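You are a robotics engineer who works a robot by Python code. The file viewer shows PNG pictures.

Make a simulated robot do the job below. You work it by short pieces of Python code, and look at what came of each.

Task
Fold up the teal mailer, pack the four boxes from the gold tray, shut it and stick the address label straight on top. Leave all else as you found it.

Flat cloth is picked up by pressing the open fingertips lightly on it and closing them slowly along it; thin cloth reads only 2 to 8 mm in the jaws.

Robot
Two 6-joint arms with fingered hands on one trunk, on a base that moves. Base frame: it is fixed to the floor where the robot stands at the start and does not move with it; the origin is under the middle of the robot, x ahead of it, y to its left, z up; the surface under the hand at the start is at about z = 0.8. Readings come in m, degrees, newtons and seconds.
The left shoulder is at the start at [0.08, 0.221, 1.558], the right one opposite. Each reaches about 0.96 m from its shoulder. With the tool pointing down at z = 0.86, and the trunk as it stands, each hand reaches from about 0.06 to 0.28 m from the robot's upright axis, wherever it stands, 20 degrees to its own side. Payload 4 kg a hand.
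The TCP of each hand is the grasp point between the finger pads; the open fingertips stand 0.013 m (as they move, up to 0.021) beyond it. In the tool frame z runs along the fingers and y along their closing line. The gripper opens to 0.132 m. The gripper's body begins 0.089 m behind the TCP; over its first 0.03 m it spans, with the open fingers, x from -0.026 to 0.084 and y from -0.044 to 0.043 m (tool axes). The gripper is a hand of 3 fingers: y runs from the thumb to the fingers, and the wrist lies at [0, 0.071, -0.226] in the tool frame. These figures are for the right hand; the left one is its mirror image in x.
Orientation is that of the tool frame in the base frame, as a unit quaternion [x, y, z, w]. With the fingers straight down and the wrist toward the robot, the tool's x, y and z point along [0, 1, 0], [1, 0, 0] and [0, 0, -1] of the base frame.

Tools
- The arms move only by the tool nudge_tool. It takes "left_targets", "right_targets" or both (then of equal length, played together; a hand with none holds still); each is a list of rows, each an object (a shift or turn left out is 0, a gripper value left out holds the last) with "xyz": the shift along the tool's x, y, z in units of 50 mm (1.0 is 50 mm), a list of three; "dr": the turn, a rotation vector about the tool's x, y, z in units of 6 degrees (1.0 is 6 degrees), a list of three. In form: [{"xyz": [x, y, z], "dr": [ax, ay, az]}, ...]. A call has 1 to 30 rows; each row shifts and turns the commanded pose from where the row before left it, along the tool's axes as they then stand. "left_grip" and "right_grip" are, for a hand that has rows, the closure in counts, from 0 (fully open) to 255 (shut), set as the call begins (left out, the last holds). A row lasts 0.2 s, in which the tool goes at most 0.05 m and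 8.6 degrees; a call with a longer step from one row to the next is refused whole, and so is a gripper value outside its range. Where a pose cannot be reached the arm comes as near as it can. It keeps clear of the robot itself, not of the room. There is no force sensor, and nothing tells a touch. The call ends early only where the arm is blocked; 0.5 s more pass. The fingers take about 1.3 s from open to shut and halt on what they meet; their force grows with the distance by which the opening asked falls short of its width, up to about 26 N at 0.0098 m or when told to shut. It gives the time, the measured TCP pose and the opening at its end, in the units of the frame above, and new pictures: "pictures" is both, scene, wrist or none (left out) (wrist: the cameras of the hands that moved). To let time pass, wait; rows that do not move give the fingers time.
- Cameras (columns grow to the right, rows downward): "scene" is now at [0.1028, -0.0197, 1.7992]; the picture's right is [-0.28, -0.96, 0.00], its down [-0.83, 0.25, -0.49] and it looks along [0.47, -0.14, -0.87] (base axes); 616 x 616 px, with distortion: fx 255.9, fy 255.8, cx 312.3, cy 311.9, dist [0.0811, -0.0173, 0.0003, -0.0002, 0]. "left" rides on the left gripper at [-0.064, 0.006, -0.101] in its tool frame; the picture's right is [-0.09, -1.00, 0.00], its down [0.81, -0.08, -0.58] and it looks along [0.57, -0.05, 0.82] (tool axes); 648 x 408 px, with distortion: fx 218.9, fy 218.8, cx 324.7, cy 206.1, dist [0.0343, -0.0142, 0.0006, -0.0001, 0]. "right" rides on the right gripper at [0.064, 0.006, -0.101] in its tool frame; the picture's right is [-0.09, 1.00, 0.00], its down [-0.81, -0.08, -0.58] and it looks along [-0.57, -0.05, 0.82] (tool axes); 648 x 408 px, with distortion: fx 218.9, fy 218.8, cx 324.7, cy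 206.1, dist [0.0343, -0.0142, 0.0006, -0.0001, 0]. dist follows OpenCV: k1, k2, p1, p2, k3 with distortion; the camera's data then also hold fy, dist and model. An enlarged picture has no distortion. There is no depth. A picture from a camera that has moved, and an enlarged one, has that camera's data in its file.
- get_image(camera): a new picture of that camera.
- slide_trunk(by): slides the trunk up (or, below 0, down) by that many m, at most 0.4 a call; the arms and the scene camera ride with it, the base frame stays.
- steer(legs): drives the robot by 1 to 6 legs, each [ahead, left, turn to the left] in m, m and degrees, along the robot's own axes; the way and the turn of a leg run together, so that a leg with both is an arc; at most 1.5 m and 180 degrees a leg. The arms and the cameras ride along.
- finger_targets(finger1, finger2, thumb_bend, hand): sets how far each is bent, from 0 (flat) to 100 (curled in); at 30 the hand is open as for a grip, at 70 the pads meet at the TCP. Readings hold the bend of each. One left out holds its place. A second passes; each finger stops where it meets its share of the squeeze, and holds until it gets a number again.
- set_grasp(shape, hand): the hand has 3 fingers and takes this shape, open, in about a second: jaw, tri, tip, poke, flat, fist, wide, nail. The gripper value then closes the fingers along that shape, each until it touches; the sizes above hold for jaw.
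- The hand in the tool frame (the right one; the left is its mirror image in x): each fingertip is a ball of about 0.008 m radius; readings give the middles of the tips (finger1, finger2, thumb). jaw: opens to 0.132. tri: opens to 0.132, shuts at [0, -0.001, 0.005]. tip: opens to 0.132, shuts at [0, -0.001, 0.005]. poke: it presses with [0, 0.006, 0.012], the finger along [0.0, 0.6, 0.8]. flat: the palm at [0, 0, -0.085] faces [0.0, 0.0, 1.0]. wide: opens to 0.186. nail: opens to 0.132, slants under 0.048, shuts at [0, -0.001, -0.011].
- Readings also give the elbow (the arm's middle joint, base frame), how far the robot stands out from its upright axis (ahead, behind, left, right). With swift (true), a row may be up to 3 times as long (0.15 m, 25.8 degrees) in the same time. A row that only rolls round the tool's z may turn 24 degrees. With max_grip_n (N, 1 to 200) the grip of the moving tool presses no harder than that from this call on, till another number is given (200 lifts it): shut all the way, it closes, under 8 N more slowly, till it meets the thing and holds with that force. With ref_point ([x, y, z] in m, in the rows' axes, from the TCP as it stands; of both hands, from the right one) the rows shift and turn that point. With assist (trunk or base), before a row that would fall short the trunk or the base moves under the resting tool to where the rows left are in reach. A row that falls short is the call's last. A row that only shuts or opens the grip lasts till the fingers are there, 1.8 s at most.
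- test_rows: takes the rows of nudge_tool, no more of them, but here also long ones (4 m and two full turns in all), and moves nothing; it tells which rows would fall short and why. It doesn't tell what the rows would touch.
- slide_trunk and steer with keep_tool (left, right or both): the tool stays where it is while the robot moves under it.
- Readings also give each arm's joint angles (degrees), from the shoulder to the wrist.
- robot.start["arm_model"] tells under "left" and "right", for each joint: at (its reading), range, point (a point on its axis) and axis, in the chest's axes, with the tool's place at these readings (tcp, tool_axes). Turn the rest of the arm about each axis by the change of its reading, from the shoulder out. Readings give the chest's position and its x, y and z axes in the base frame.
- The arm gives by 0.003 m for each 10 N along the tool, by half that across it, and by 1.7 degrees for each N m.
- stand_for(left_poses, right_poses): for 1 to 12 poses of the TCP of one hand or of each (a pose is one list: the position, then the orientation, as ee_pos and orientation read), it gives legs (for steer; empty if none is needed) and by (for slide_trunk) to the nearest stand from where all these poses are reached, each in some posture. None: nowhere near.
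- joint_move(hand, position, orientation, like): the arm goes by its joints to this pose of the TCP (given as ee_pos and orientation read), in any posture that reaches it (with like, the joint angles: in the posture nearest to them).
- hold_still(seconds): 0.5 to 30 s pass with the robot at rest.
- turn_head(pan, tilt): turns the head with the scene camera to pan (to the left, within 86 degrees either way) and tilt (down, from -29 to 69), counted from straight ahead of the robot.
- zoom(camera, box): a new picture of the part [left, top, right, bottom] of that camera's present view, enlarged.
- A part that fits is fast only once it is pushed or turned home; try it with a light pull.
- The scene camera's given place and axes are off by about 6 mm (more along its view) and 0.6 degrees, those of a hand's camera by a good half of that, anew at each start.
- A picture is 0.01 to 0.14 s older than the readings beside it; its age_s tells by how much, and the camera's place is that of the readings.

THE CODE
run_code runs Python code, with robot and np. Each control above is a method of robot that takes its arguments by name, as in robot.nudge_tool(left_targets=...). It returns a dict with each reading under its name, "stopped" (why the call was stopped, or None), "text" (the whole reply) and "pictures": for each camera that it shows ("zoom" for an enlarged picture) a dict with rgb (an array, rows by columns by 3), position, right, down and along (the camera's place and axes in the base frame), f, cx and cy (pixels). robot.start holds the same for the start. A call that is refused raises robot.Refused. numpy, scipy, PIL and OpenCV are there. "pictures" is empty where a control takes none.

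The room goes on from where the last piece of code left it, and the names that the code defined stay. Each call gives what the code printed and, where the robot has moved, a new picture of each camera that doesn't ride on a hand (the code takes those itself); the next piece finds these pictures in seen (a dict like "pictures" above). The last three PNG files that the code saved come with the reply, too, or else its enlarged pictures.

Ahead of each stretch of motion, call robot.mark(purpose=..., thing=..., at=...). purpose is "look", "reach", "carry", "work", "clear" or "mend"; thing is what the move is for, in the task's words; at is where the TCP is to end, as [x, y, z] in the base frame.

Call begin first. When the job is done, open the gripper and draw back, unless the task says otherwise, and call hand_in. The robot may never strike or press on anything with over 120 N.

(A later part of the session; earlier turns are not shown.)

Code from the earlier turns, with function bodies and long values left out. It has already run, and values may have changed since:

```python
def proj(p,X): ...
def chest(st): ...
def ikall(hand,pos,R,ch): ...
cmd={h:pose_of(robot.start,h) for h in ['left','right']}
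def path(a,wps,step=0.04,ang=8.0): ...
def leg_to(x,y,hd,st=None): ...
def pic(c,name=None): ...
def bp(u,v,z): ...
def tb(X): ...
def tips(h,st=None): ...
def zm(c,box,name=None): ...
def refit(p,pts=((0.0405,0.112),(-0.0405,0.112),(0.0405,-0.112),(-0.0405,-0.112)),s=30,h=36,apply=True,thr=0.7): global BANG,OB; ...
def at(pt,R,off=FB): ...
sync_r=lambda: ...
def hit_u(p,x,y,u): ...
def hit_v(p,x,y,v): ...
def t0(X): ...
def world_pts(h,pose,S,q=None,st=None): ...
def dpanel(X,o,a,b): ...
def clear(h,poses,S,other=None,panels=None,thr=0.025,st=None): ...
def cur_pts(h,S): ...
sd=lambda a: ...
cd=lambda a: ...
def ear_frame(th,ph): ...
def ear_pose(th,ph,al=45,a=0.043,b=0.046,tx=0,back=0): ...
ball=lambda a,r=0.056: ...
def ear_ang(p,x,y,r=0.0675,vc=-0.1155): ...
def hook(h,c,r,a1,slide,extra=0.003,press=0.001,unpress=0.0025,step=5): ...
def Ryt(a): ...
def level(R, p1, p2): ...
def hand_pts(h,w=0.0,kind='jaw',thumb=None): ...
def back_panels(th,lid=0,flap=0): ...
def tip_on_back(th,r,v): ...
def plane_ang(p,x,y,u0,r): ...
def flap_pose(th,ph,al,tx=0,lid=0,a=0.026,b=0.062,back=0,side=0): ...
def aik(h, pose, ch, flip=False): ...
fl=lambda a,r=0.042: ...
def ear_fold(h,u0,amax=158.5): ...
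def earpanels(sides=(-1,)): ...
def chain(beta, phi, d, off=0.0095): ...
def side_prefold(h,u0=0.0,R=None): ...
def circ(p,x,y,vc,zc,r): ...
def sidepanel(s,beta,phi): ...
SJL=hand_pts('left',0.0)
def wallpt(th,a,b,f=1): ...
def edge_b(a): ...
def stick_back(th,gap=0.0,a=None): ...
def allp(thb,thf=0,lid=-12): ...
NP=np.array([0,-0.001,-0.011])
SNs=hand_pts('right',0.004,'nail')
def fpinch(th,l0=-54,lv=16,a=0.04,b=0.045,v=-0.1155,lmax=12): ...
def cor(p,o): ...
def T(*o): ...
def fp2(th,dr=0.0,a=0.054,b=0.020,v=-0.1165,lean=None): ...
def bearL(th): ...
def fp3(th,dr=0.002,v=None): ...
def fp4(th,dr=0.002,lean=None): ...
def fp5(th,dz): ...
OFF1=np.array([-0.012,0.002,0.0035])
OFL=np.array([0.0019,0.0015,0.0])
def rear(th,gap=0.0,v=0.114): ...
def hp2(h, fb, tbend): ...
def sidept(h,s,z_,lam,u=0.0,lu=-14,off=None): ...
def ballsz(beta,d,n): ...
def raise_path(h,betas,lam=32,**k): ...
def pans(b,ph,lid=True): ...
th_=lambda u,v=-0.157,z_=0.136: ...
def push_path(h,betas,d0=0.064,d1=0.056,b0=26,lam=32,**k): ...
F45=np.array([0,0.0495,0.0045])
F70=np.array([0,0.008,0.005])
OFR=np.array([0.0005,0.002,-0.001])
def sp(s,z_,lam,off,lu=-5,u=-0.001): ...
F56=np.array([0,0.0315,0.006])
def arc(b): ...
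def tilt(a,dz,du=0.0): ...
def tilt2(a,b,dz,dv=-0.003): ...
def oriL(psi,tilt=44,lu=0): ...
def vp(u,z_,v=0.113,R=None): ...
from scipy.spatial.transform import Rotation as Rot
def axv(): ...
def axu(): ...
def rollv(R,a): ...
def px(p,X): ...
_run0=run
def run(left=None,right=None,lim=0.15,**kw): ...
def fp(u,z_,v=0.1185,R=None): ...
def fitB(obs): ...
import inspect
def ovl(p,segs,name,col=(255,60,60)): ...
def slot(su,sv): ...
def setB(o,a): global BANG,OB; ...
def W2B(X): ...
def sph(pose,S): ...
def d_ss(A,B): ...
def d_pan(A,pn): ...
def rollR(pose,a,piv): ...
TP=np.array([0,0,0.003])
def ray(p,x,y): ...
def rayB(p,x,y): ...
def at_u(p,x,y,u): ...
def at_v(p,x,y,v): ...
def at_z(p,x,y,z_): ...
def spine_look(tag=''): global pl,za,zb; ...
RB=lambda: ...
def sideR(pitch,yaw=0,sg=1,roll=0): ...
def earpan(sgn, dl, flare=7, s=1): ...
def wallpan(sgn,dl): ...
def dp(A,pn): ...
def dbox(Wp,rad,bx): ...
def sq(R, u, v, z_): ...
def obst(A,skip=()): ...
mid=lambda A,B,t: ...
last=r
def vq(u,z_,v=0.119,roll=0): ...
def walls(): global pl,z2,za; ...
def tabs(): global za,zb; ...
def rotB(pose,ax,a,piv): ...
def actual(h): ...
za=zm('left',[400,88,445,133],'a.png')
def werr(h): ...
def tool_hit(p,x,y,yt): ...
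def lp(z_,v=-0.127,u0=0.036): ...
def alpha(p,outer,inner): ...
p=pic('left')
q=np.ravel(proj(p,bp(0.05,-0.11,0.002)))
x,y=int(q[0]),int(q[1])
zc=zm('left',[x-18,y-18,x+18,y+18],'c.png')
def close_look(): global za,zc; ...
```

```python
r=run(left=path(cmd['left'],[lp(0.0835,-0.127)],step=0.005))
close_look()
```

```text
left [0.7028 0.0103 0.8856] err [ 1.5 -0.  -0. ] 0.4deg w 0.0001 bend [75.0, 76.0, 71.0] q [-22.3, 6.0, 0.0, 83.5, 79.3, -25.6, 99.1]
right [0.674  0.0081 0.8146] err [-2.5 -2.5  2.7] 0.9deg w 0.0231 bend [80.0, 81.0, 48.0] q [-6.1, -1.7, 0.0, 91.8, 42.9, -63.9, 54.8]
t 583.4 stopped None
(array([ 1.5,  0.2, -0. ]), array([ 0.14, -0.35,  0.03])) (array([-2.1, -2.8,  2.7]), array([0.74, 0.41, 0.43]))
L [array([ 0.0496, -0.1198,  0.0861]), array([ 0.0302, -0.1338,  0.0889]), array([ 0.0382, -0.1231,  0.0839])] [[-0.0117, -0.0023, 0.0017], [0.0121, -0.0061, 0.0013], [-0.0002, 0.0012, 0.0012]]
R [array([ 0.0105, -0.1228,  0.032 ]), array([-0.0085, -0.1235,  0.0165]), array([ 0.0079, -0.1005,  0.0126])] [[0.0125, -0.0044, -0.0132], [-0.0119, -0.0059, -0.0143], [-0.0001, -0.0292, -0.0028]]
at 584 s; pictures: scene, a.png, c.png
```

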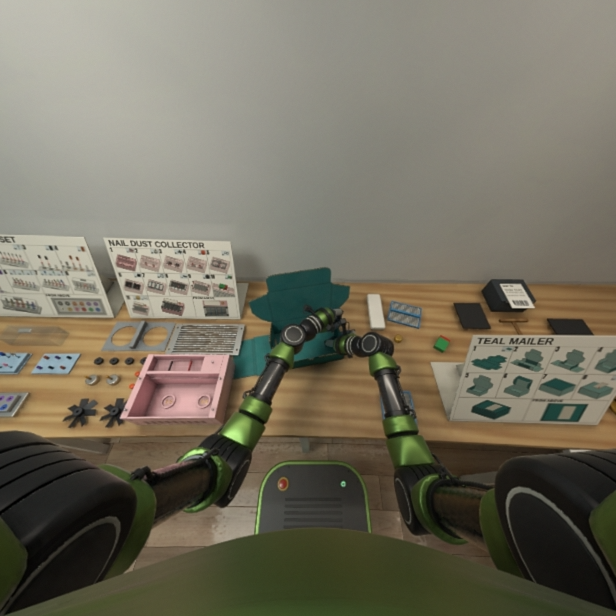

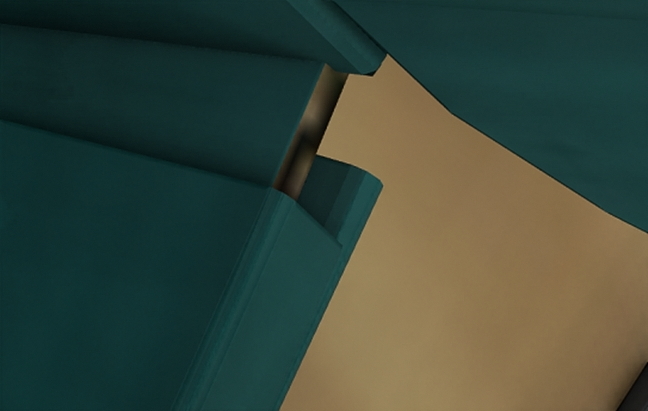

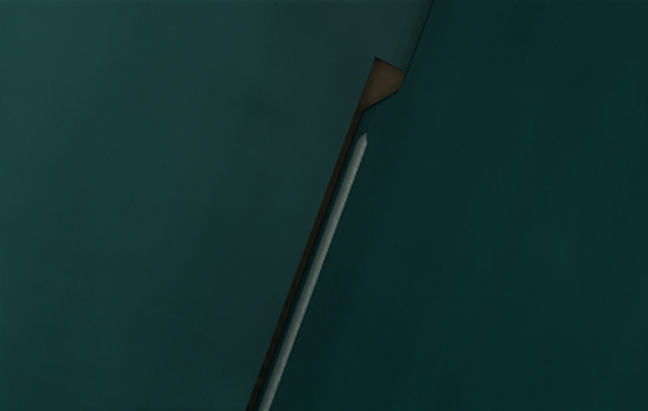

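```python
robot.mark(purpose='work',thing='teal mailer right inner wall (check that the tabs hold)',at=list(map(float,cmd['right'][0]+np.array([0,0,0.012]))))
P0=cmd['right']; P=(P0[0]+np.array([0,0,0.011]),P0[1])
PRp=[P0]+path(P0,[P],step=0.004)+[P]
r=run(left=[lp(0.081,-0.127)]*len(PRp),right=PRp,right_grip=200)
close_look(); pr=pic('right','r.png')
```

```text
left [0.7028 0.0103 0.8853] err [ 1.5 -0.   2.2] 0.5deg w 0.0001 bend [75.0, 76.0, 70.0] q [-22.3, 6.0, 0.0, 83.6, 79.4, -25.5, 98.9]
right [0.6747 0.0083 0.824 ] err [-1.8 -2.3  1.1] 0.3deg w 0.0268 bend [79.0, 80.0, 52.0] q [-6.3, -1.9, 0.0, 93.3, 41.9, -64.1, 55.9]
t 585.5 stopped None
(array([1.5, 0.2, 2.2]), array([ 0.26, -0.38,  0.19])) (array([-1.5, -2.5,  1.1]), array([ 0.19,  0.19, -0.02]))
L [array([ 0.0509, -0.1205,  0.0865]), array([ 0.0302, -0.1338,  0.0886]), array([ 0.039 , -0.1241,  0.0836])] [[-0.0125, -0.0037, 0.0022], [0.0121, -0.0061, 0.0013], [-0.0003, 0.0003, 0.0021]]
R [array([ 0.0109, -0.1254,  0.0413]), array([-0.0076, -0.1255,  0.0261]), array([ 0.0117, -0.0981,  0.0184])] [[0.012, -0.0014, -0.013], [-0.0118, -0.0034, -0.0141], [0.0001, -0.0318, 0.0013]]
at 586 s; pictures: scene, a.png, c.png, r.png
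```

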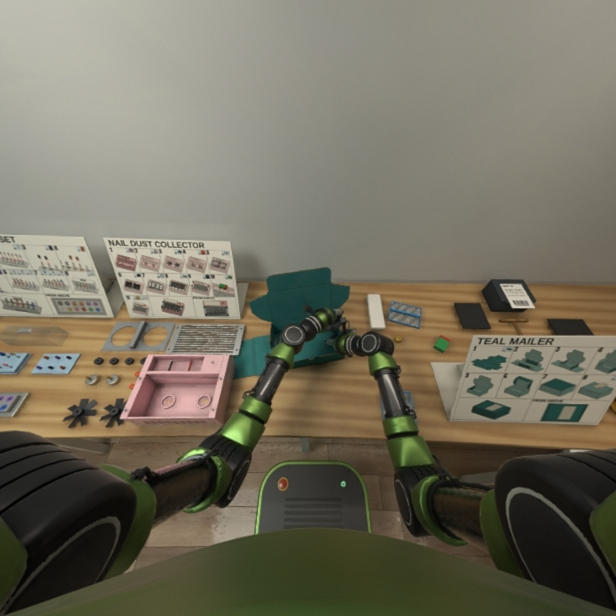

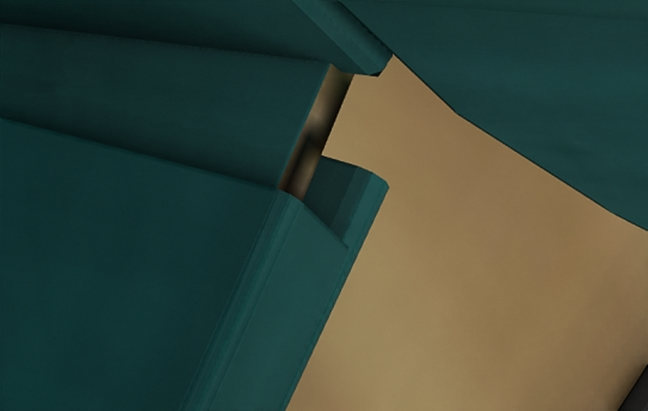

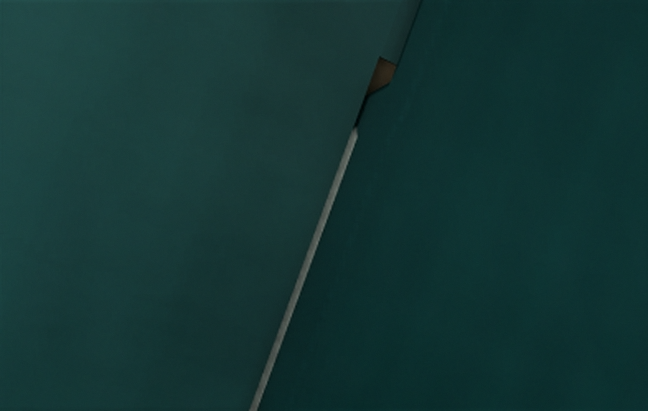

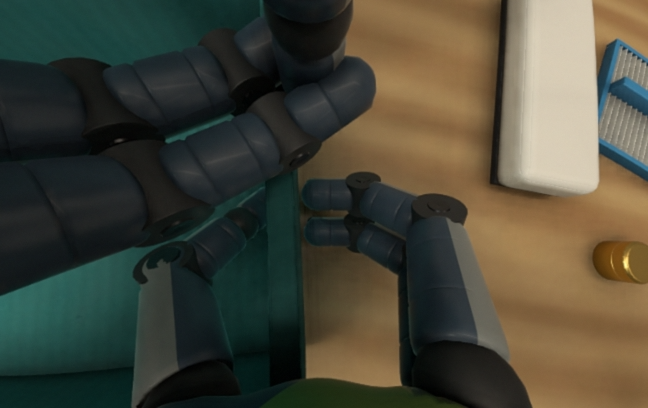

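```python
r=run(left=path(cmd['left'],[lp(0.092,-0.127)],step=0.003))
close_look(); pr=pic('right','r.png')
```

```text
left [0.7034 0.0089 0.8926] err [ 2.1 -1.4 -1.5] 0.4deg w 0.0001 bend [74.0, 75.0, 70.0] q [-22.3, 5.8, 0.0, 84.8, 77.2, -25.9, 101.5]
right [0.675  0.0078 0.8235] err [-1.5 -2.8  0.6] 0.3deg w 0.0262 bend [79.0, 80.0, 52.0] q [-6.3, -2.0, 0.0, 93.4, 41.9, -64.1, 55.9]
t 589.6 stopped None
(array([ 2.3, -1.1, -1.5]), array([ 0.29, -0.01, -0.21])) (array([-1.1, -3. ,  0.6]), array([ 0.19,  0.19, -0.02]))
L [array([ 0.0513, -0.122 ,  0.0918]), array([ 0.0308, -0.1333,  0.0945]), array([ 0.0399, -0.1256,  0.0908])] [[-0.012, -0.0023, 0.0034], [0.0114, -0.004, 0.0012], [-0.0003, 0.0002, 0.0023]]
R [array([ 0.0112, -0.1258,  0.0408]), array([-0.0072, -0.126 ,  0.0256]), array([ 0.0112, -0.0993,  0.0199])] [[0.012, -0.0014, -0.013], [-0.0118, -0.0034, -0.0141], [0.0007, -0.0307, -0.0006]]
at 590 s; pictures: scene, a.png, c.png, r.png
```

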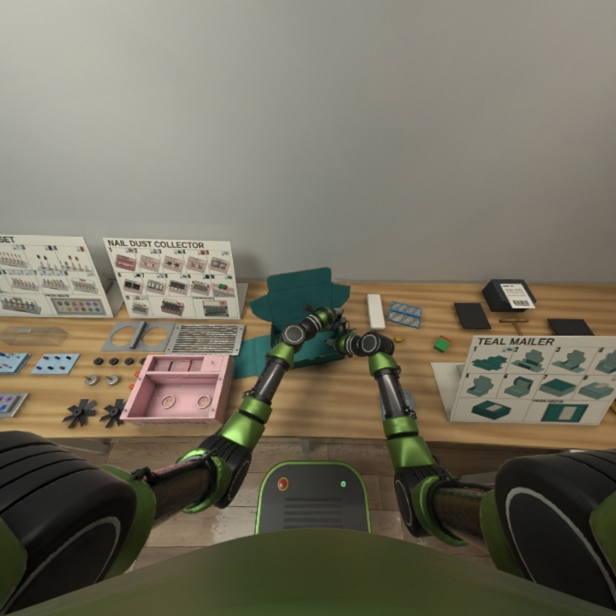

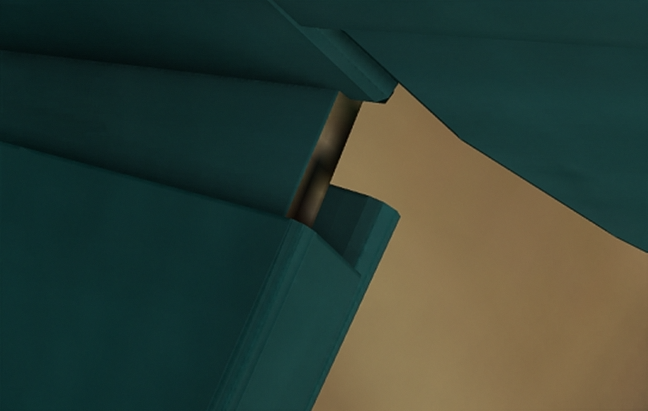

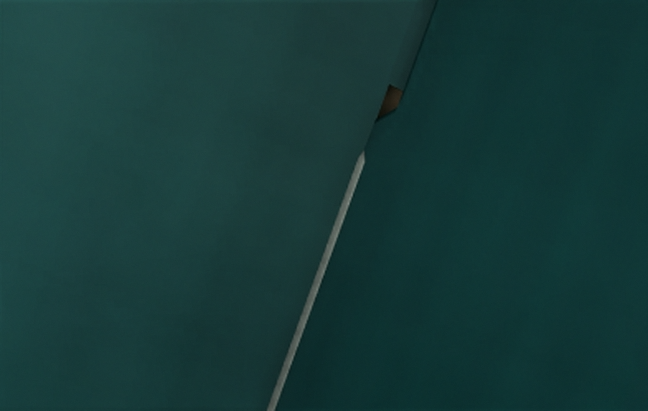

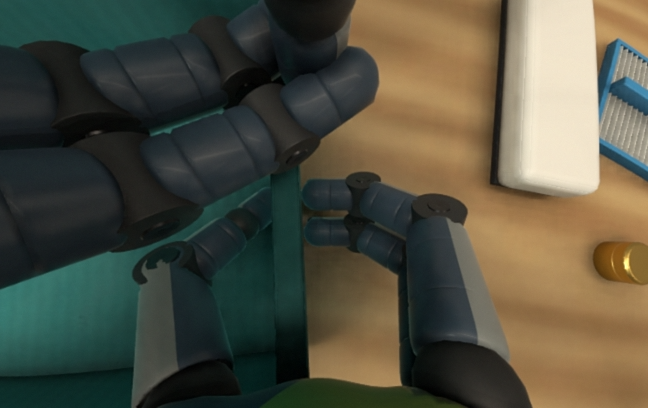

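```python
SJR=np.array(SJL)*np.array([-1,1,1,1])
def oriR(lean_out=0,tilt=0,psi=-90):
    M=Rot.from_euler('z',psi+90,degrees=True).as_matrix()@np.array([[1,0,0],[0,-1,0],[0,0,-1.]])
    return RB()@Rot.from_euler('x',lean_out,degrees=True).as_matrix()@Rot.from_euler('y',-tilt,degrees=True).as_matrix()@M
A_=sph(lp(0.085,-0.127),SJL); bpn=back_panels(83.5,-5,0); ch=chest(last)
for lo,tl in [(0,0),(10,10),(15,15),(20,10),(20,20),(25,15),(10,25)]:
    for u0 in (-0.03,-0.045):
        R=oriR(lo,tl); P=at((u0,-0.1085,0.086),R,TP); B_=sph(P,SJR)
        print(lo,tl,u0,np.round(B_[33,:3],3),np.round(B_[[0,9,18],2],4),d_ss(A_,B_),d_pan(B_,bpn['flapR'])[0],[np.round(q).astype(int).tolist() for q in ikall('right',P[0],R,ch)][:1])
```

```text
0 0 -0.03 [ 0.038 -0.115  0.197] [0.084 0.084 0.085] (np.float64(-0.0057), (29, 29)) 0.0525 [[-7, 16, 0, 89, 42, -105, 96]]
0 0 -0.045 [ 0.023 -0.115  0.197] [0.084 0.084 0.085] (np.float64(-0.0029), (35, 29)) 0.0672 [[-7, 14, 0, 93, 42, -106, 97]]
10 10 -0.03 [ 0.018 -0.136  0.204] [0.0847 0.0806 0.0866] (np.float64(0.0029), (17, 22)) 0.0738 [[-2, 11, 0, 94, 52, -100, 88]]
10 10 -0.045 [ 0.003 -0.136  0.204] [0.0847 0.0806 0.0866] (np.float64(0.015), (17, 22)) 0.0885 [[-1, 8, 0, 97, 52, -100, 89]]
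15 15 -0.03 [ 0.007 -0.148  0.205] [0.0851 0.0791 0.0874] (np.float64(0.0077), (17, 22)) 0.0845 [[1, 8, 0, 95, 57, -97, 84]]
15 15 -0.045 [-0.008 -0.148  0.205] [0.0851 0.0791 0.0874] (np.float64(0.0196), (17, 22)) 0.0992 [[1, 6, 0, 98, 57, -97, 84]]
20 10 -0.03 [ 0.018 -0.157  0.197] [0.0834 0.0795 0.0882] (np.float64(0.0089), (17, 22)) 0.0725 [[3, 11, 0, 89, 62, -101, 86]]
20 10 -0.045 [ 0.003 -0.157  0.197] [0.0834 0.0795 0.0882] (np.float64(0.0194), (17, 22)) 0.0872 [[3, 9, 0, 92, 62, -101, 86]]
20 20 -0.03 [-0.004 -0.159  0.203] [0.0854 0.0776 0.0882] (np.float64(0.0127), (17, 22)) 0.095 [[3, 6, 0, 95, 63, -94, 79]]
20 20 -0.045 [-0.019 -0.159  0.203] [0.0854 0.0776 0.0882] (np.float64(0.0244), (17, 22)) 0.1097 [[4, 3, 0, 98, 63, -94, 79]]
25 15 -0.03 [ 0.007 -0.168  0.196] [0.0837 0.0781 0.0889] (np.float64(0.0136), (16, 20)) 0.0827 [[5, 9, 0, 89, 67, -98, 81]]
25 15 -0.045 [-0.008 -0.168  0.196] [0.0837 0.0781 0.0889] (np.float64(0.0238), (28, 22)) 0.0974 [[6, 7, 0, 92, 67, -99, 81]]
10 25 -0.03 [-0.015 -0.138  0.212] [0.0878 0.0778 0.0867] (np.float64(0.0106), (17, 22)) 0.1019 [[-1, 2, 0, 102, 54, -89, 77]]
10 25 -0.045 [-0.03  -0.138  0.212] [0.0878 0.0778 0.0867] (np.float64(0.0238), (17, 22)) 0.1168 [[0, 0, 0, 104, 54, -89, 77]]
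at 590 s; pictures: none, as the robot has not moved
```

```python
RT=oriR(8,3)
def rp(z_,v=-0.1085,u0=-0.047,R=None): return at((u0,v,z_),RT if R is None else R,TP)
print(d_ss(A_,sph(rp(0.086),SJR)))
r=run(left=path(cmd['left'],[lp(0.080,-0.126)],step=0.004))
P0=cmd['right']; P1=(P0[0]-0.105*P0[1][:,2]+np.array([0,0,0.01]),P0[1]); P2=(P1[0]+np.array([0,0,0.02])-0.03*axv(),oriR(8,30))
PRp=[P0]*2+path(P0,[P1,P2],step=0.025)
SNo=np.array(SNs).copy()
print([d_ss(A_,sph(P,SNo))[0] for P in PRp],np.round(tb(P2[0]),3))
robot.mark(purpose='clear',thing='teal mailer right wall (let go of the pinch)',at=list(map(float,P2[0])))
r=run(right=PRp,right_grip=150,max_grip_n=200)
close_look(); pr=pic('right','r.png')
```

```text
(np.float64(0.0119), (17, 22))
left [0.7024 0.0119 0.8852] err [0.9 0.6 3.1] 0.4deg w 0.0001 bend [75.0, 76.0, 70.0] q [-22.1, 6.0, 0.0, 83.5, 79.5, -25.9, 99.0]
right [0.6745 0.0085 0.8236] err [-2.  -2.1  0.7] 0.3deg w 0.0218 bend [79.0, 80.0, 48.0] q [-6.3, -1.9, 0.0, 93.1, 42.0, -64.0, 55.8]
t 593.7 stopped None
[np.float64(0.0068), np.float64(0.0068), np.float64(0.0102), np.float64(0.0134), np.float64(0.0187), np.float64(0.0184), np.float64(0.0266), np.float64(0.0278), np.float64(0.0197), np.float64(0.0186)] [-0.058 -0.145  0.13 ]
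left [0.7027 0.0108 0.8848] err [ 1.2 -0.5  2.7] 0.3deg w 0.0001 bend [75.0, 77.0, 72.0] q [-22.1, 6.0, 0.0, 83.4, 79.6, -25.8, 98.9]
right [0.6021 0.0002 0.9286] err [-2.3 -3.3 -1.4] 0.6deg w 0.0542 bend [56.0, 56.0, 48.0] q [5.8, -2.7, 0.0, 113.3, 54.5, -94.6, 75.6]
t 596.9 stopped None
(array([ 1.3, -0.3,  2.7]), array([ 0.27,  0.03, -0.1 ])) (array([-1.7, -3.6, -1.4]), array([0.23, 0.53, 0.08]))
L [array([ 0.0504, -0.1209,  0.0865]), array([ 0.0299, -0.1325,  0.0897]), array([ 0.0384, -0.1227,  0.0837])] [[-0.0118, -0.0045, 0.0021], [0.0118, -0.0067, -0.0003], [-0.0004, 0.0006, 0.001]]
R [array([-0.0535, -0.1847,  0.1357]), array([-0.0742, -0.1819,  0.1243]), array([-0.0638, -0.1137,  0.1407])] [[0.0117, 0.035, -0.0075], [-0.0121, 0.0338, -0.0075], [0.0001, -0.036, -0.008]]
at 597 s; pictures: scene, a.png, c.png, r.png
```

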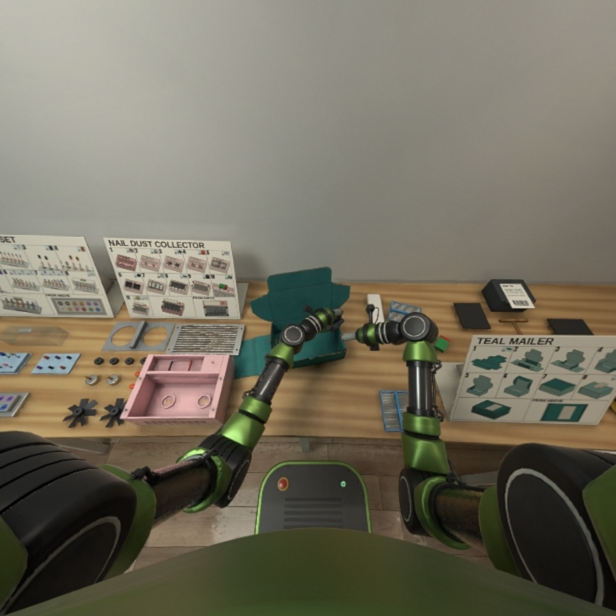

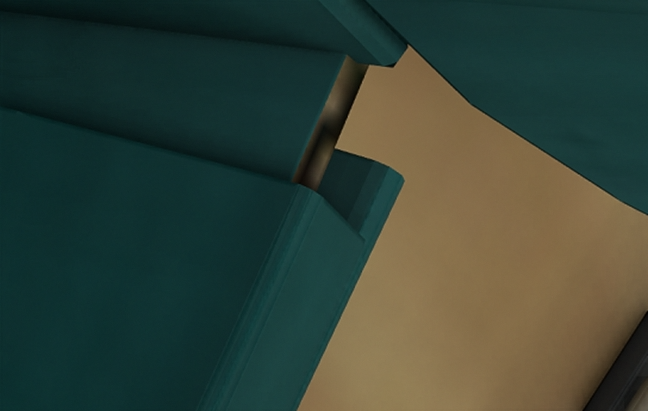

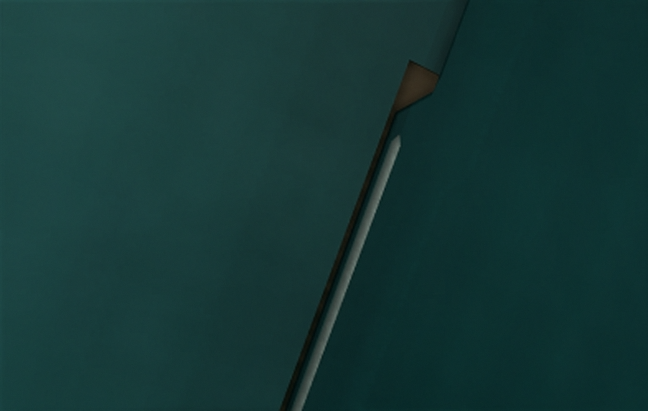

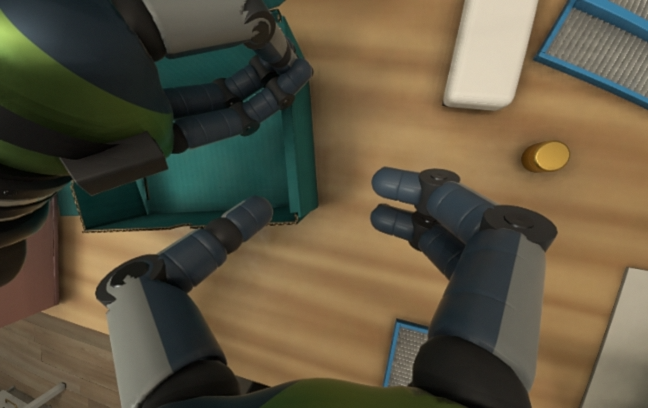

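```python
r=robot.set_grasp(shape='jaw',hand='right'); last=r
W=[rp(0.125,-0.135,-0.05,oriR(8,20)),rp(0.10,-0.112,-0.047)]
PRp=[cmd['right']]*3+path(cmd['right'],W,step=0.012,ang=4)
robot.mark(purpose='reach',thing='teal mailer right wall top (to press it home)',at=list(map(float,rp(0.086)[0])))
r=run(right=PRp,right_grip=255)
print('R',[np.round(t,4) for t in tips('right')],last['right_fingertips'])
pr=pic('right','r.png'); pl=pic('left','l.png'); zr=zm('right',[220,100,420,330],'z.png')
```

```text
left [0.7031 0.0106 0.885 ] err [ 1.6 -0.7  2.9] 0.3deg w 0.0001 bend [75.0, 77.0, 72.0] q [-22.1, 5.9, 0.0, 83.5, 79.5, -25.7, 99.0]
right [0.6178 0.0299 0.9031] err [-2.4 -3.9  0.1] 0.5deg w 0.0 bend [72.0, 72.0, 71.0] q [-1.9, 12.5, 0.0, 95.3, 50.8, -107.7, 94.9]
t 607.5 stopped None
R [array([-0.037 , -0.118 ,  0.1001]), array([-0.0611, -0.1187,  0.0976]), array([-0.0484, -0.1174,  0.1007])] [[0.0118, 0.0019, 0.0033], [-0.0124, 0.0028, 0.0046], [0.0004, 0.0011, 0.0023]]
at 608 s; pictures: scene, r.png, l.png, z.png
```

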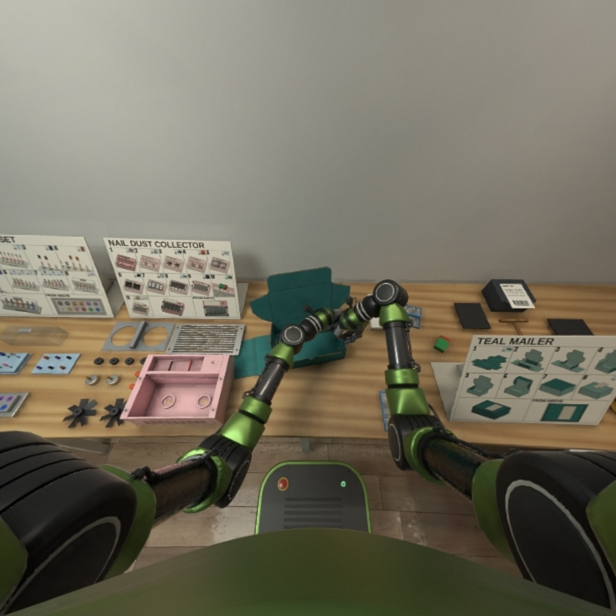

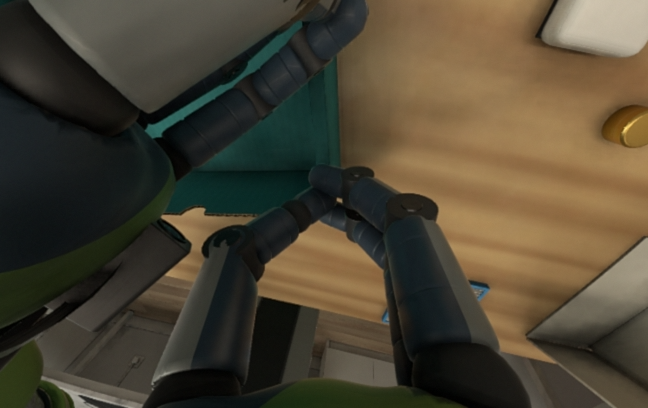

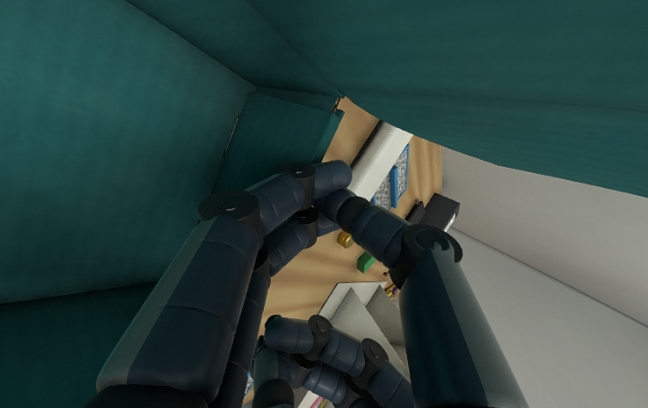

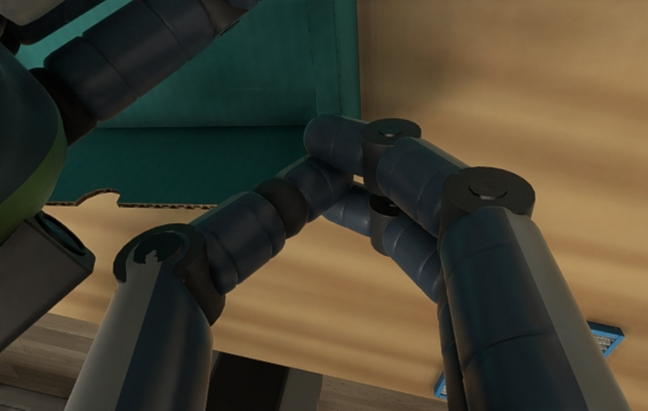

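```python
z5=zm('right',[295,85,355,165],'z.png')
for x in (303,318,340,358): print(x,np.round(at_z(zr,x,70,0.0775),4))
```

```text
303 [-0.0214 -0.1062  0.0775]
318 [-0.0216 -0.1114  0.0775]
340 [-0.022  -0.1189  0.0775]
358 [-0.0223 -0.125   0.0775]
at 610 s; pictures: z.png
```

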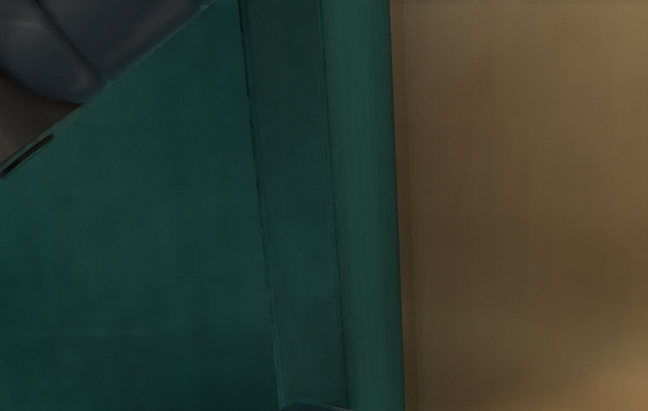

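```python
vi=at_z(z5,260,200,0.0775); vo=at_z(z5,335,200,0.0765); print(vi.round(4),vo.round(4),at_z(z5,396,200,0.0).round(4))
```

```text
[-0.0128 -0.11    0.0775] [-0.0134 -0.1184  0.0765] [-0.0306 -0.1176  0.    ]
at 610 s; pictures: none, as the robot has not moved
```

```python
RT=oriR(8,0)
W=[rp(0.093,-0.103),rp(0.0815,-0.103)]
print(d_ss(A_,sph((rp(0.086,-0.1085)),SJR)))
r=run(right=path(cmd['right'],W[:1],step=0.006)+path(W[0],W[1:],step=0.003))
close_look(); pr=pic('right','r.png')
```

```text
(np.float64(0.0102), (17, 22))
left [0.7031 0.0107 0.8851] err [ 1.6 -0.6  3. ] 0.3deg w 0.0001 bend [75.0, 76.0, 70.0] q [-22.1, 6.0, 0.0, 83.3, 79.9, -25.8, 98.6]
right [0.6192 0.0394 0.8873] err [-2.5 -3.2  2.8] 0.5deg w 0.0 bend [73.0, 73.0, 71.0] q [-3.3, 13.6, 0.0, 91.2, 50.3, -107.0, 95.0]
t 613.7 stopped None
(array([ 1.7, -0.3,  3. ]), array([ 0.2 , -0.22, -0.  ])) (array([-2. , -3.6,  2.8]), array([0.16, 0.01, 0.5 ]))
L [array([ 0.051 , -0.1208,  0.0861]), array([ 0.0311, -0.1335,  0.0892]), array([ 0.0387, -0.1237,  0.084 ])] [[-0.012, -0.004, 0.0026], [0.0116, -0.007, 0.0011], [0.0002, 0.0, 0.0015]]
R [array([-0.0377, -0.1084,  0.0828]), array([-0.0612, -0.1084,  0.0846]), array([-0.0486, -0.1078,  0.0849])] [[0.0113, 0.0021, 0.0042], [-0.0122, 0.0017, 0.0025], [0.0004, 0.0011, 0.0023]]
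at 614 s; pictures: scene, a.png, c.png, r.png
```

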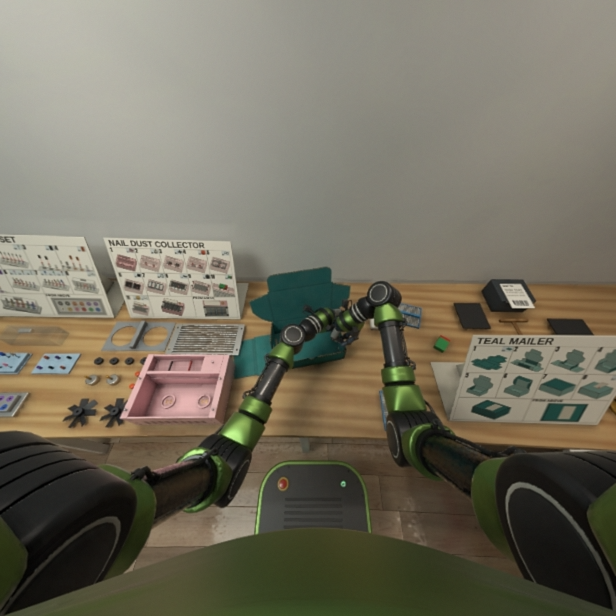

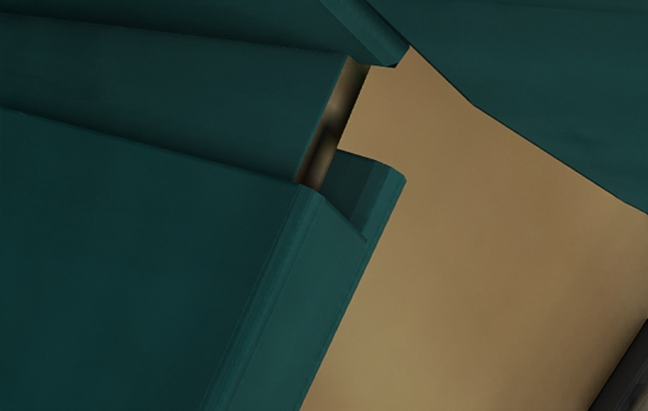

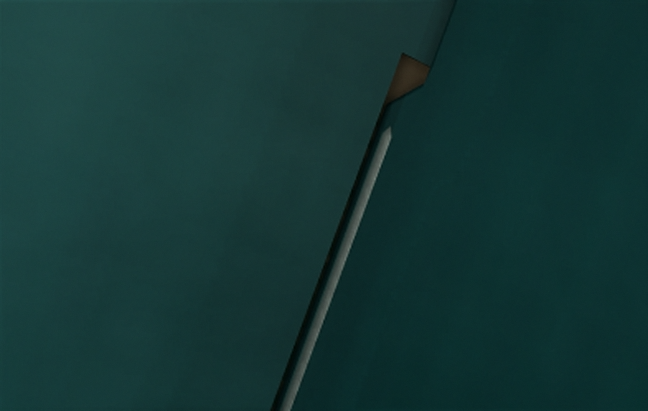

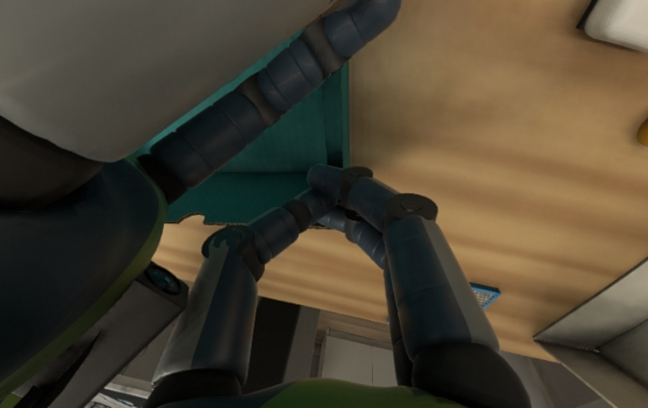

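```python
robot.mark(purpose='work',thing='teal mailer right wall top (press it home)',at=list(map(float,rp(0.084)[0])))
r=run(right=path(cmd['right'],[rp(0.066,-0.103)],step=0.003))
close_look()
```

```text
left [0.703  0.0109 0.8845] err [ 1.5 -0.4  2.4] 0.4deg w 0.0001 bend [75.0, 76.0, 70.0] q [-22.1, 6.2, 0.0, 82.8, 80.8, -25.8, 97.6]
right [0.6205 0.0411 0.8825] err [-1.2 -1.5 13.5] 0.7deg w 0.0 bend [74.0, 74.0, 71.0] q [-3.3, 13.5, 0.0, 90.3, 50.0, -106.1, 94.0]
t 616.1 stopped None
(array([ 1.6, -0.2,  2.4]), array([ 0.02, -0.33, -0.13])) (array([-0.9, -1.7, 13.5]), array([ 0.3 , -0.33,  0.59]))
L [array([ 0.0495, -0.1196,  0.0853]), array([ 0.0309, -0.1333,  0.0886]), array([ 0.0385, -0.1236,  0.0834])] [[-0.0113, -0.0027, 0.0016], [0.0116, -0.007, 0.0011], [0.0002, 0.0, 0.0015]]
R [array([-0.0359, -0.1029,  0.081 ]), array([-0.0603, -0.1042,  0.0819]), array([-0.0482, -0.1016,  0.0798])] [[0.0121, -0.0018, 0.0019], [-0.0123, -0.001, 0.0007], [-0.0002, -0.0031, 0.0032]]
at 616 s; pictures: scene, a.png, c.png
```

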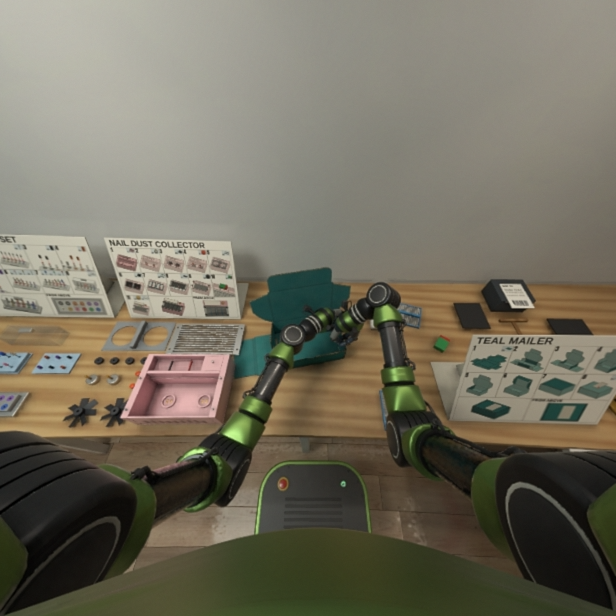

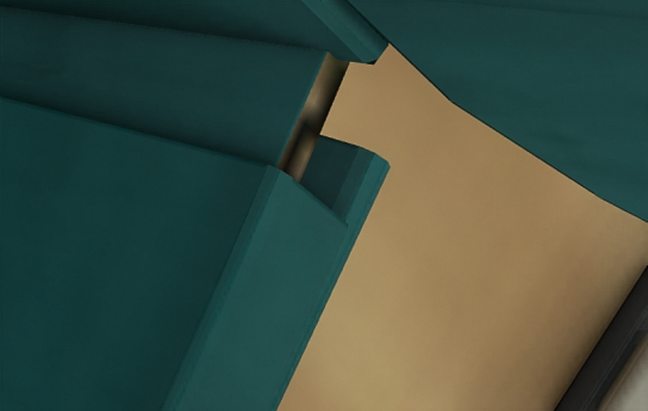

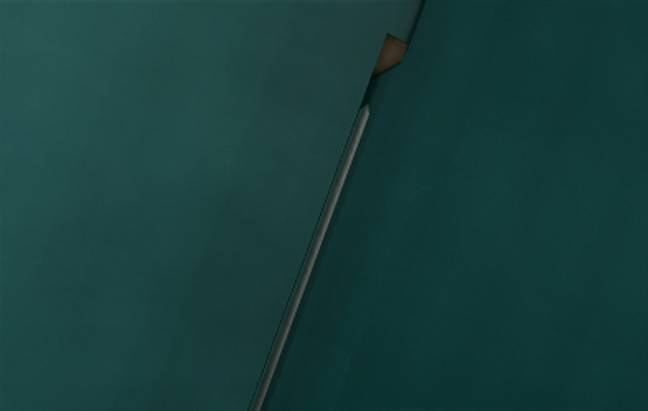

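```python
PRp=path(cmd['right'],[rp(0.098,-0.106)],step=0.008)
PLp=path(cmd['left'],[lp(0.092,-0.126)],step=0.004)
PLp=[cmd['left']]*(len(PRp)-len(PLp)+2)+PLp; PRp=PRp+[PRp[-1]]*2
r=run(left=PLp,right=PRp)
close_look()
```

```text
left [0.7022 0.0107 0.8911] err [ 0.7 -0.6 -3. ] 0.2deg w 0.0001 bend [74.0, 75.0, 70.0] q [-22.3, 5.6, 0.0, 85.1, 77.2, -25.9, 101.5]
right [0.619  0.0358 0.9017] err [-2.2 -3.9  0.7] 0.4deg w 0.0 bend [73.0, 73.0, 71.0] q [-2.8, 13.7, 0.0, 93.4, 50.9, -108.7, 96.6]
t 618.9 stopped None
(array([ 0.8, -0.5, -3. ]), array([ 0.07, -0.15, -0.06])) (array([-1.6, -4.2,  0.7]), array([0.27, 0.15, 0.28]))
L [array([ 0.0498, -0.1204,  0.09  ]), array([ 0.0293, -0.1324,  0.0925]), array([ 0.0381, -0.1235,  0.0893])] [[-0.012, -0.0021, 0.0037], [0.0118, -0.004, 0.002], [-0.0003, 0.0006, 0.0019]]
R [array([-0.036 , -0.111 ,  0.0983]), array([-0.0616, -0.113 ,  0.0988]), array([-0.0487, -0.1109,  0.1008])] [[0.0126, 0.001, 0.0033], [-0.013, 0.0027, 0.0026], [-0.0001, 0.0004, 0.0009]]
at 619 s; pictures: scene, a.png, c.png
```

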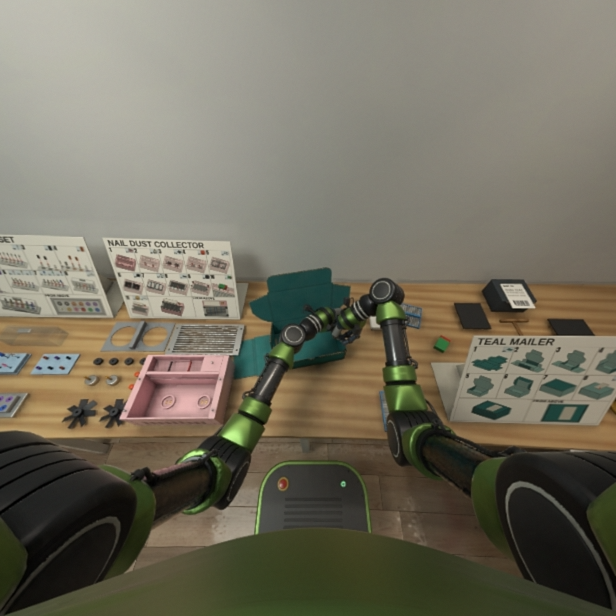

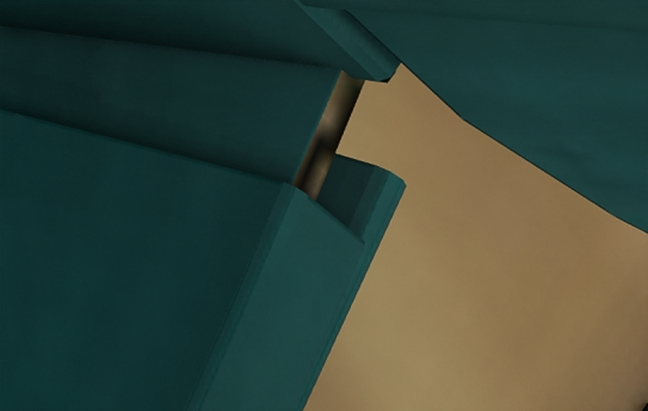

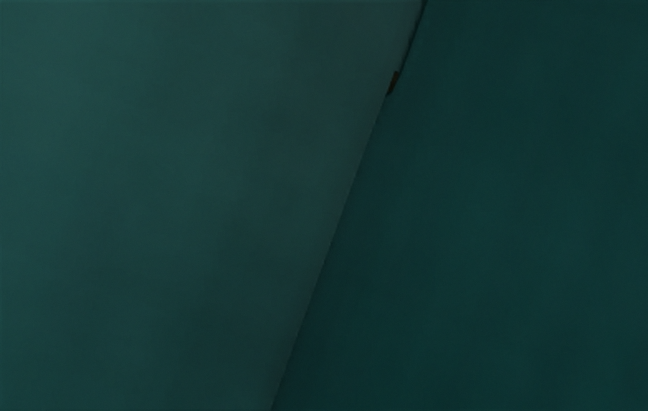

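```python
import linecache
ks=[k for k in linecache.cache if str(k).startswith('code')]
print(len(ks))
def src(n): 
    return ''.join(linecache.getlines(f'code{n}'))
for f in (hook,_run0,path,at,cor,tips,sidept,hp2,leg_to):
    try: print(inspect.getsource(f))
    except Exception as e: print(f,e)
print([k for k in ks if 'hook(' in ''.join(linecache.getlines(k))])
print(NP,OFF1,OFR,OFL,F45,F56,F70)
```

```text
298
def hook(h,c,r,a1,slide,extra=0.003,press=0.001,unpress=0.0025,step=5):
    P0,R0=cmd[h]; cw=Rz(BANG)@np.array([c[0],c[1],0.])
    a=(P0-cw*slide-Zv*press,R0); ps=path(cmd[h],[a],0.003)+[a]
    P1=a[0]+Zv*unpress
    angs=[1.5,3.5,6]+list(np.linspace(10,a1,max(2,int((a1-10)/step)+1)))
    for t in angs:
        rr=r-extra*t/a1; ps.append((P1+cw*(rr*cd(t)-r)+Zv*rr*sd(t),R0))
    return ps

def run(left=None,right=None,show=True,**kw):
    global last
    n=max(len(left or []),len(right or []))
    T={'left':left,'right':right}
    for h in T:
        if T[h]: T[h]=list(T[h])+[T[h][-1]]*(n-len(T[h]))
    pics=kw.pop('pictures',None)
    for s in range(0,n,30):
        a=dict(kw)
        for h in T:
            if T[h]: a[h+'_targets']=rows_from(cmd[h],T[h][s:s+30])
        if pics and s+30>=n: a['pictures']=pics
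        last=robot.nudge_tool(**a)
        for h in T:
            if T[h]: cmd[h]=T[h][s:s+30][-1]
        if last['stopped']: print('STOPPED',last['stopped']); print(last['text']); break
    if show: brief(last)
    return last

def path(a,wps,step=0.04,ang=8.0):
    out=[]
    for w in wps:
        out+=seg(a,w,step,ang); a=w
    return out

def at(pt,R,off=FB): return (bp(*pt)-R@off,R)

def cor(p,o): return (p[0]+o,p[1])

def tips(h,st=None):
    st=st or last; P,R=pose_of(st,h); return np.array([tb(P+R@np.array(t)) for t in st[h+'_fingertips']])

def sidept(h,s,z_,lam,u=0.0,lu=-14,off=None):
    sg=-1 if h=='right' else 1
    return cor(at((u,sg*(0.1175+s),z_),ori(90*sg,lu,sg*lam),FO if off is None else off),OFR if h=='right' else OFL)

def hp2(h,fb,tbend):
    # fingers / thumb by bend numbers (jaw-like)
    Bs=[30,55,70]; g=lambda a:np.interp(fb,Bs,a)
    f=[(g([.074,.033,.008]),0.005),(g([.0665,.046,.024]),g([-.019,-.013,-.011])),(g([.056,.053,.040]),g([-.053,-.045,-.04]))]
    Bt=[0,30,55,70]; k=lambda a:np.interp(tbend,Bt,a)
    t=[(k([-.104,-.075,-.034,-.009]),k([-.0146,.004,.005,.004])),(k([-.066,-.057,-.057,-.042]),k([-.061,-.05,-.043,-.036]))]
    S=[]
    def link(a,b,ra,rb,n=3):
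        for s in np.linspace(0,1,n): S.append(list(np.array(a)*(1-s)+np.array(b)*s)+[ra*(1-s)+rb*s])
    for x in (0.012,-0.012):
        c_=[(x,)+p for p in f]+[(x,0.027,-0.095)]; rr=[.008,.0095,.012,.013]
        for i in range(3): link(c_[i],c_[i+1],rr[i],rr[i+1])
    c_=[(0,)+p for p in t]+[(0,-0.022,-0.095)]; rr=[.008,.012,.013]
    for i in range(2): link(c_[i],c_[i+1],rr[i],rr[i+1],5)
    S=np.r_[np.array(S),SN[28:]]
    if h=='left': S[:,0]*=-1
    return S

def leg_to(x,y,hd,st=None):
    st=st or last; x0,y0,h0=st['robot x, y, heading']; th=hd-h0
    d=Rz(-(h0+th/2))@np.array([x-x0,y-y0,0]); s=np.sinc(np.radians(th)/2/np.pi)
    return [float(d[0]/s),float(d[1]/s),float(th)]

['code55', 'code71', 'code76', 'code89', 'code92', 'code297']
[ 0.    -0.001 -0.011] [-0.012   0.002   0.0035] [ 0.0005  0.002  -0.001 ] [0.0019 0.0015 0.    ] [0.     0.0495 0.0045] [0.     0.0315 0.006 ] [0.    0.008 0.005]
at 619 s; pictures: none, as the robot has not moved
```

```python
import inspect, time
ps=pic('scene','s.png')
z1=zm('scene',[170,130,450,410],'z1.png')
pl=pic('left','l.png')
print(cmd)
print(last['text'])
```

```text
{'left': (array([0.7015, 0.0113, 0.8941]), array([[-0.9315, -0.2572,  0.2572],
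       [-0.3638,  0.6587, -0.6587],
       [ 0.    , -0.7071, -0.7071]])), 'right': (array([0.6212, 0.0397, 0.901 ]), array([[ 0.9886, -0.1492,  0.021 ],
       [-0.1507, -0.979 ,  0.1376],
       [ 0.    , -0.1392, -0.9903]]))}
time: 618.9
left_ee_pos: [0.7022, 0.0107, 0.8911]
left_orientation: [-0.17, 0.908, -0.376, 0.072]
left_grip_width: 0.0001
left_shape: jaw
left_bend: [74.0, 75.0, 70.0]
left_fingertips: [[-0.012, -0.0021, 0.0037], [0.0118, -0.004, 0.002], [-0.0003, 0.0006, 0.0019]]
left_joint angles: [-22.3, 5.6, 0.0, 85.1, 77.2, -25.9, 101.5]
left_elbow: [0.3741, 0.4404, 1.0364]
right_ee_pos: [0.619, 0.0358, 0.9017]
right_orientation: [0.995, -0.073, 0.004, -0.072]
right_grip_width: 0.0
right_shape: jaw
right_bend: [73.0, 73.0, 71.0]
right_fingertips: [[0.0126, 0.001, 0.0033], [-0.013, 0.0027, 0.0026], [-0.0001, 0.0004, 0.0009]]
right_joint angles: [-2.8, 13.7, 0.0, 93.4, 50.9, -108.7, 96.6]
right_elbow: [0.2812, 0.042, 1.0507]
left joints allow a turn about the tool's z of: [320.0, -10.0]
right joints allow a turn about the tool's z of: [80.0, -10.0]
trunk travel left (down, up): [-0.655, 0.185]
robot x, y, heading: [0.1694, 0.3167, -21.1]
stands out: [0.632, 0.29, 0.314, 0.296]
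chest position: [0.17, 0.3148, 1.4066]
chest axes: [[0.9326, -0.3608, -0.0022], [0.3608, 0.9327, 0.0003], [0.002, -0.001, 1.0]]
head pan, tilt: [0.1, 55.1]
at 622 s; pictures: s.png, z1.png, l.png
```

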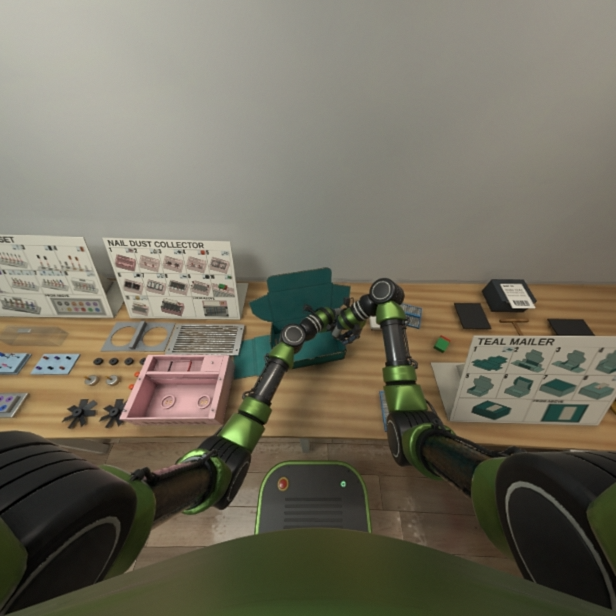

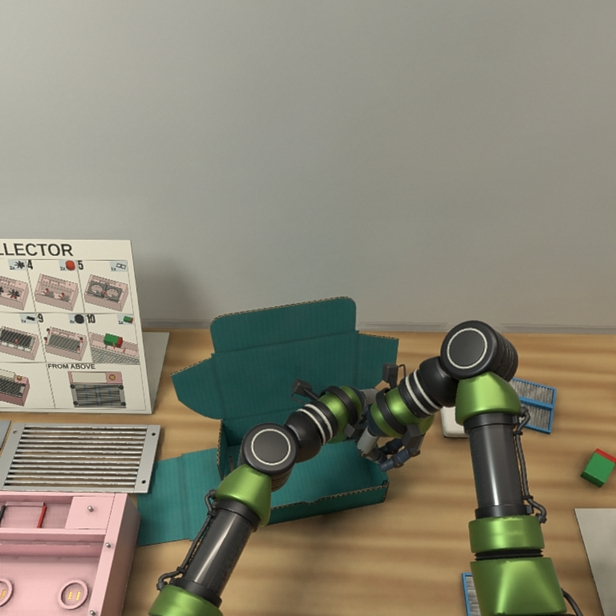

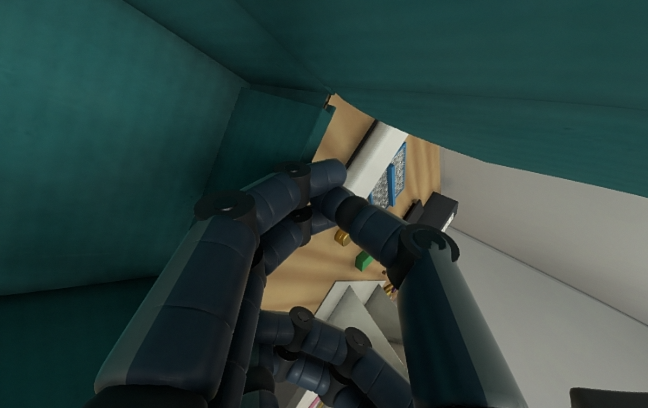

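```python
import collections
print(np.round(SJR,3)[[0,2,5,8,9,18,22,27]], len(SJR)); print(np.round(SJR[28:],3))
print(np.abs(oriL(-90,20)-oriR(20,0)).max())
```

```text
[[ 0.012  0.008  0.005  0.008]
 [ 0.012  0.024 -0.011  0.01 ]
 [ 0.012  0.04  -0.04   0.012]
 [ 0.012  0.027 -0.095  0.013]
 [-0.012  0.008  0.005  0.008]
 [ 0.    -0.009  0.004  0.008]
 [ 0.    -0.042 -0.036  0.012]
 [ 0.    -0.022 -0.095  0.013]] 36
[[ 0.     0.012 -0.115  0.03 ]
 [ 0.    -0.012 -0.115  0.03 ]
 [ 0.     0.015 -0.145  0.042]
 [ 0.     0.04  -0.185  0.042]
 [ 0.     0.071 -0.226  0.058]
 [ 0.068  0.007 -0.108  0.018]
 [ 0.045  0.007 -0.125  0.012]
 [-0.045 -0.005 -0.16   0.02 ]]
2.220446049250313e-16
at 622 s; pictures: none, as the robot has not moved
```

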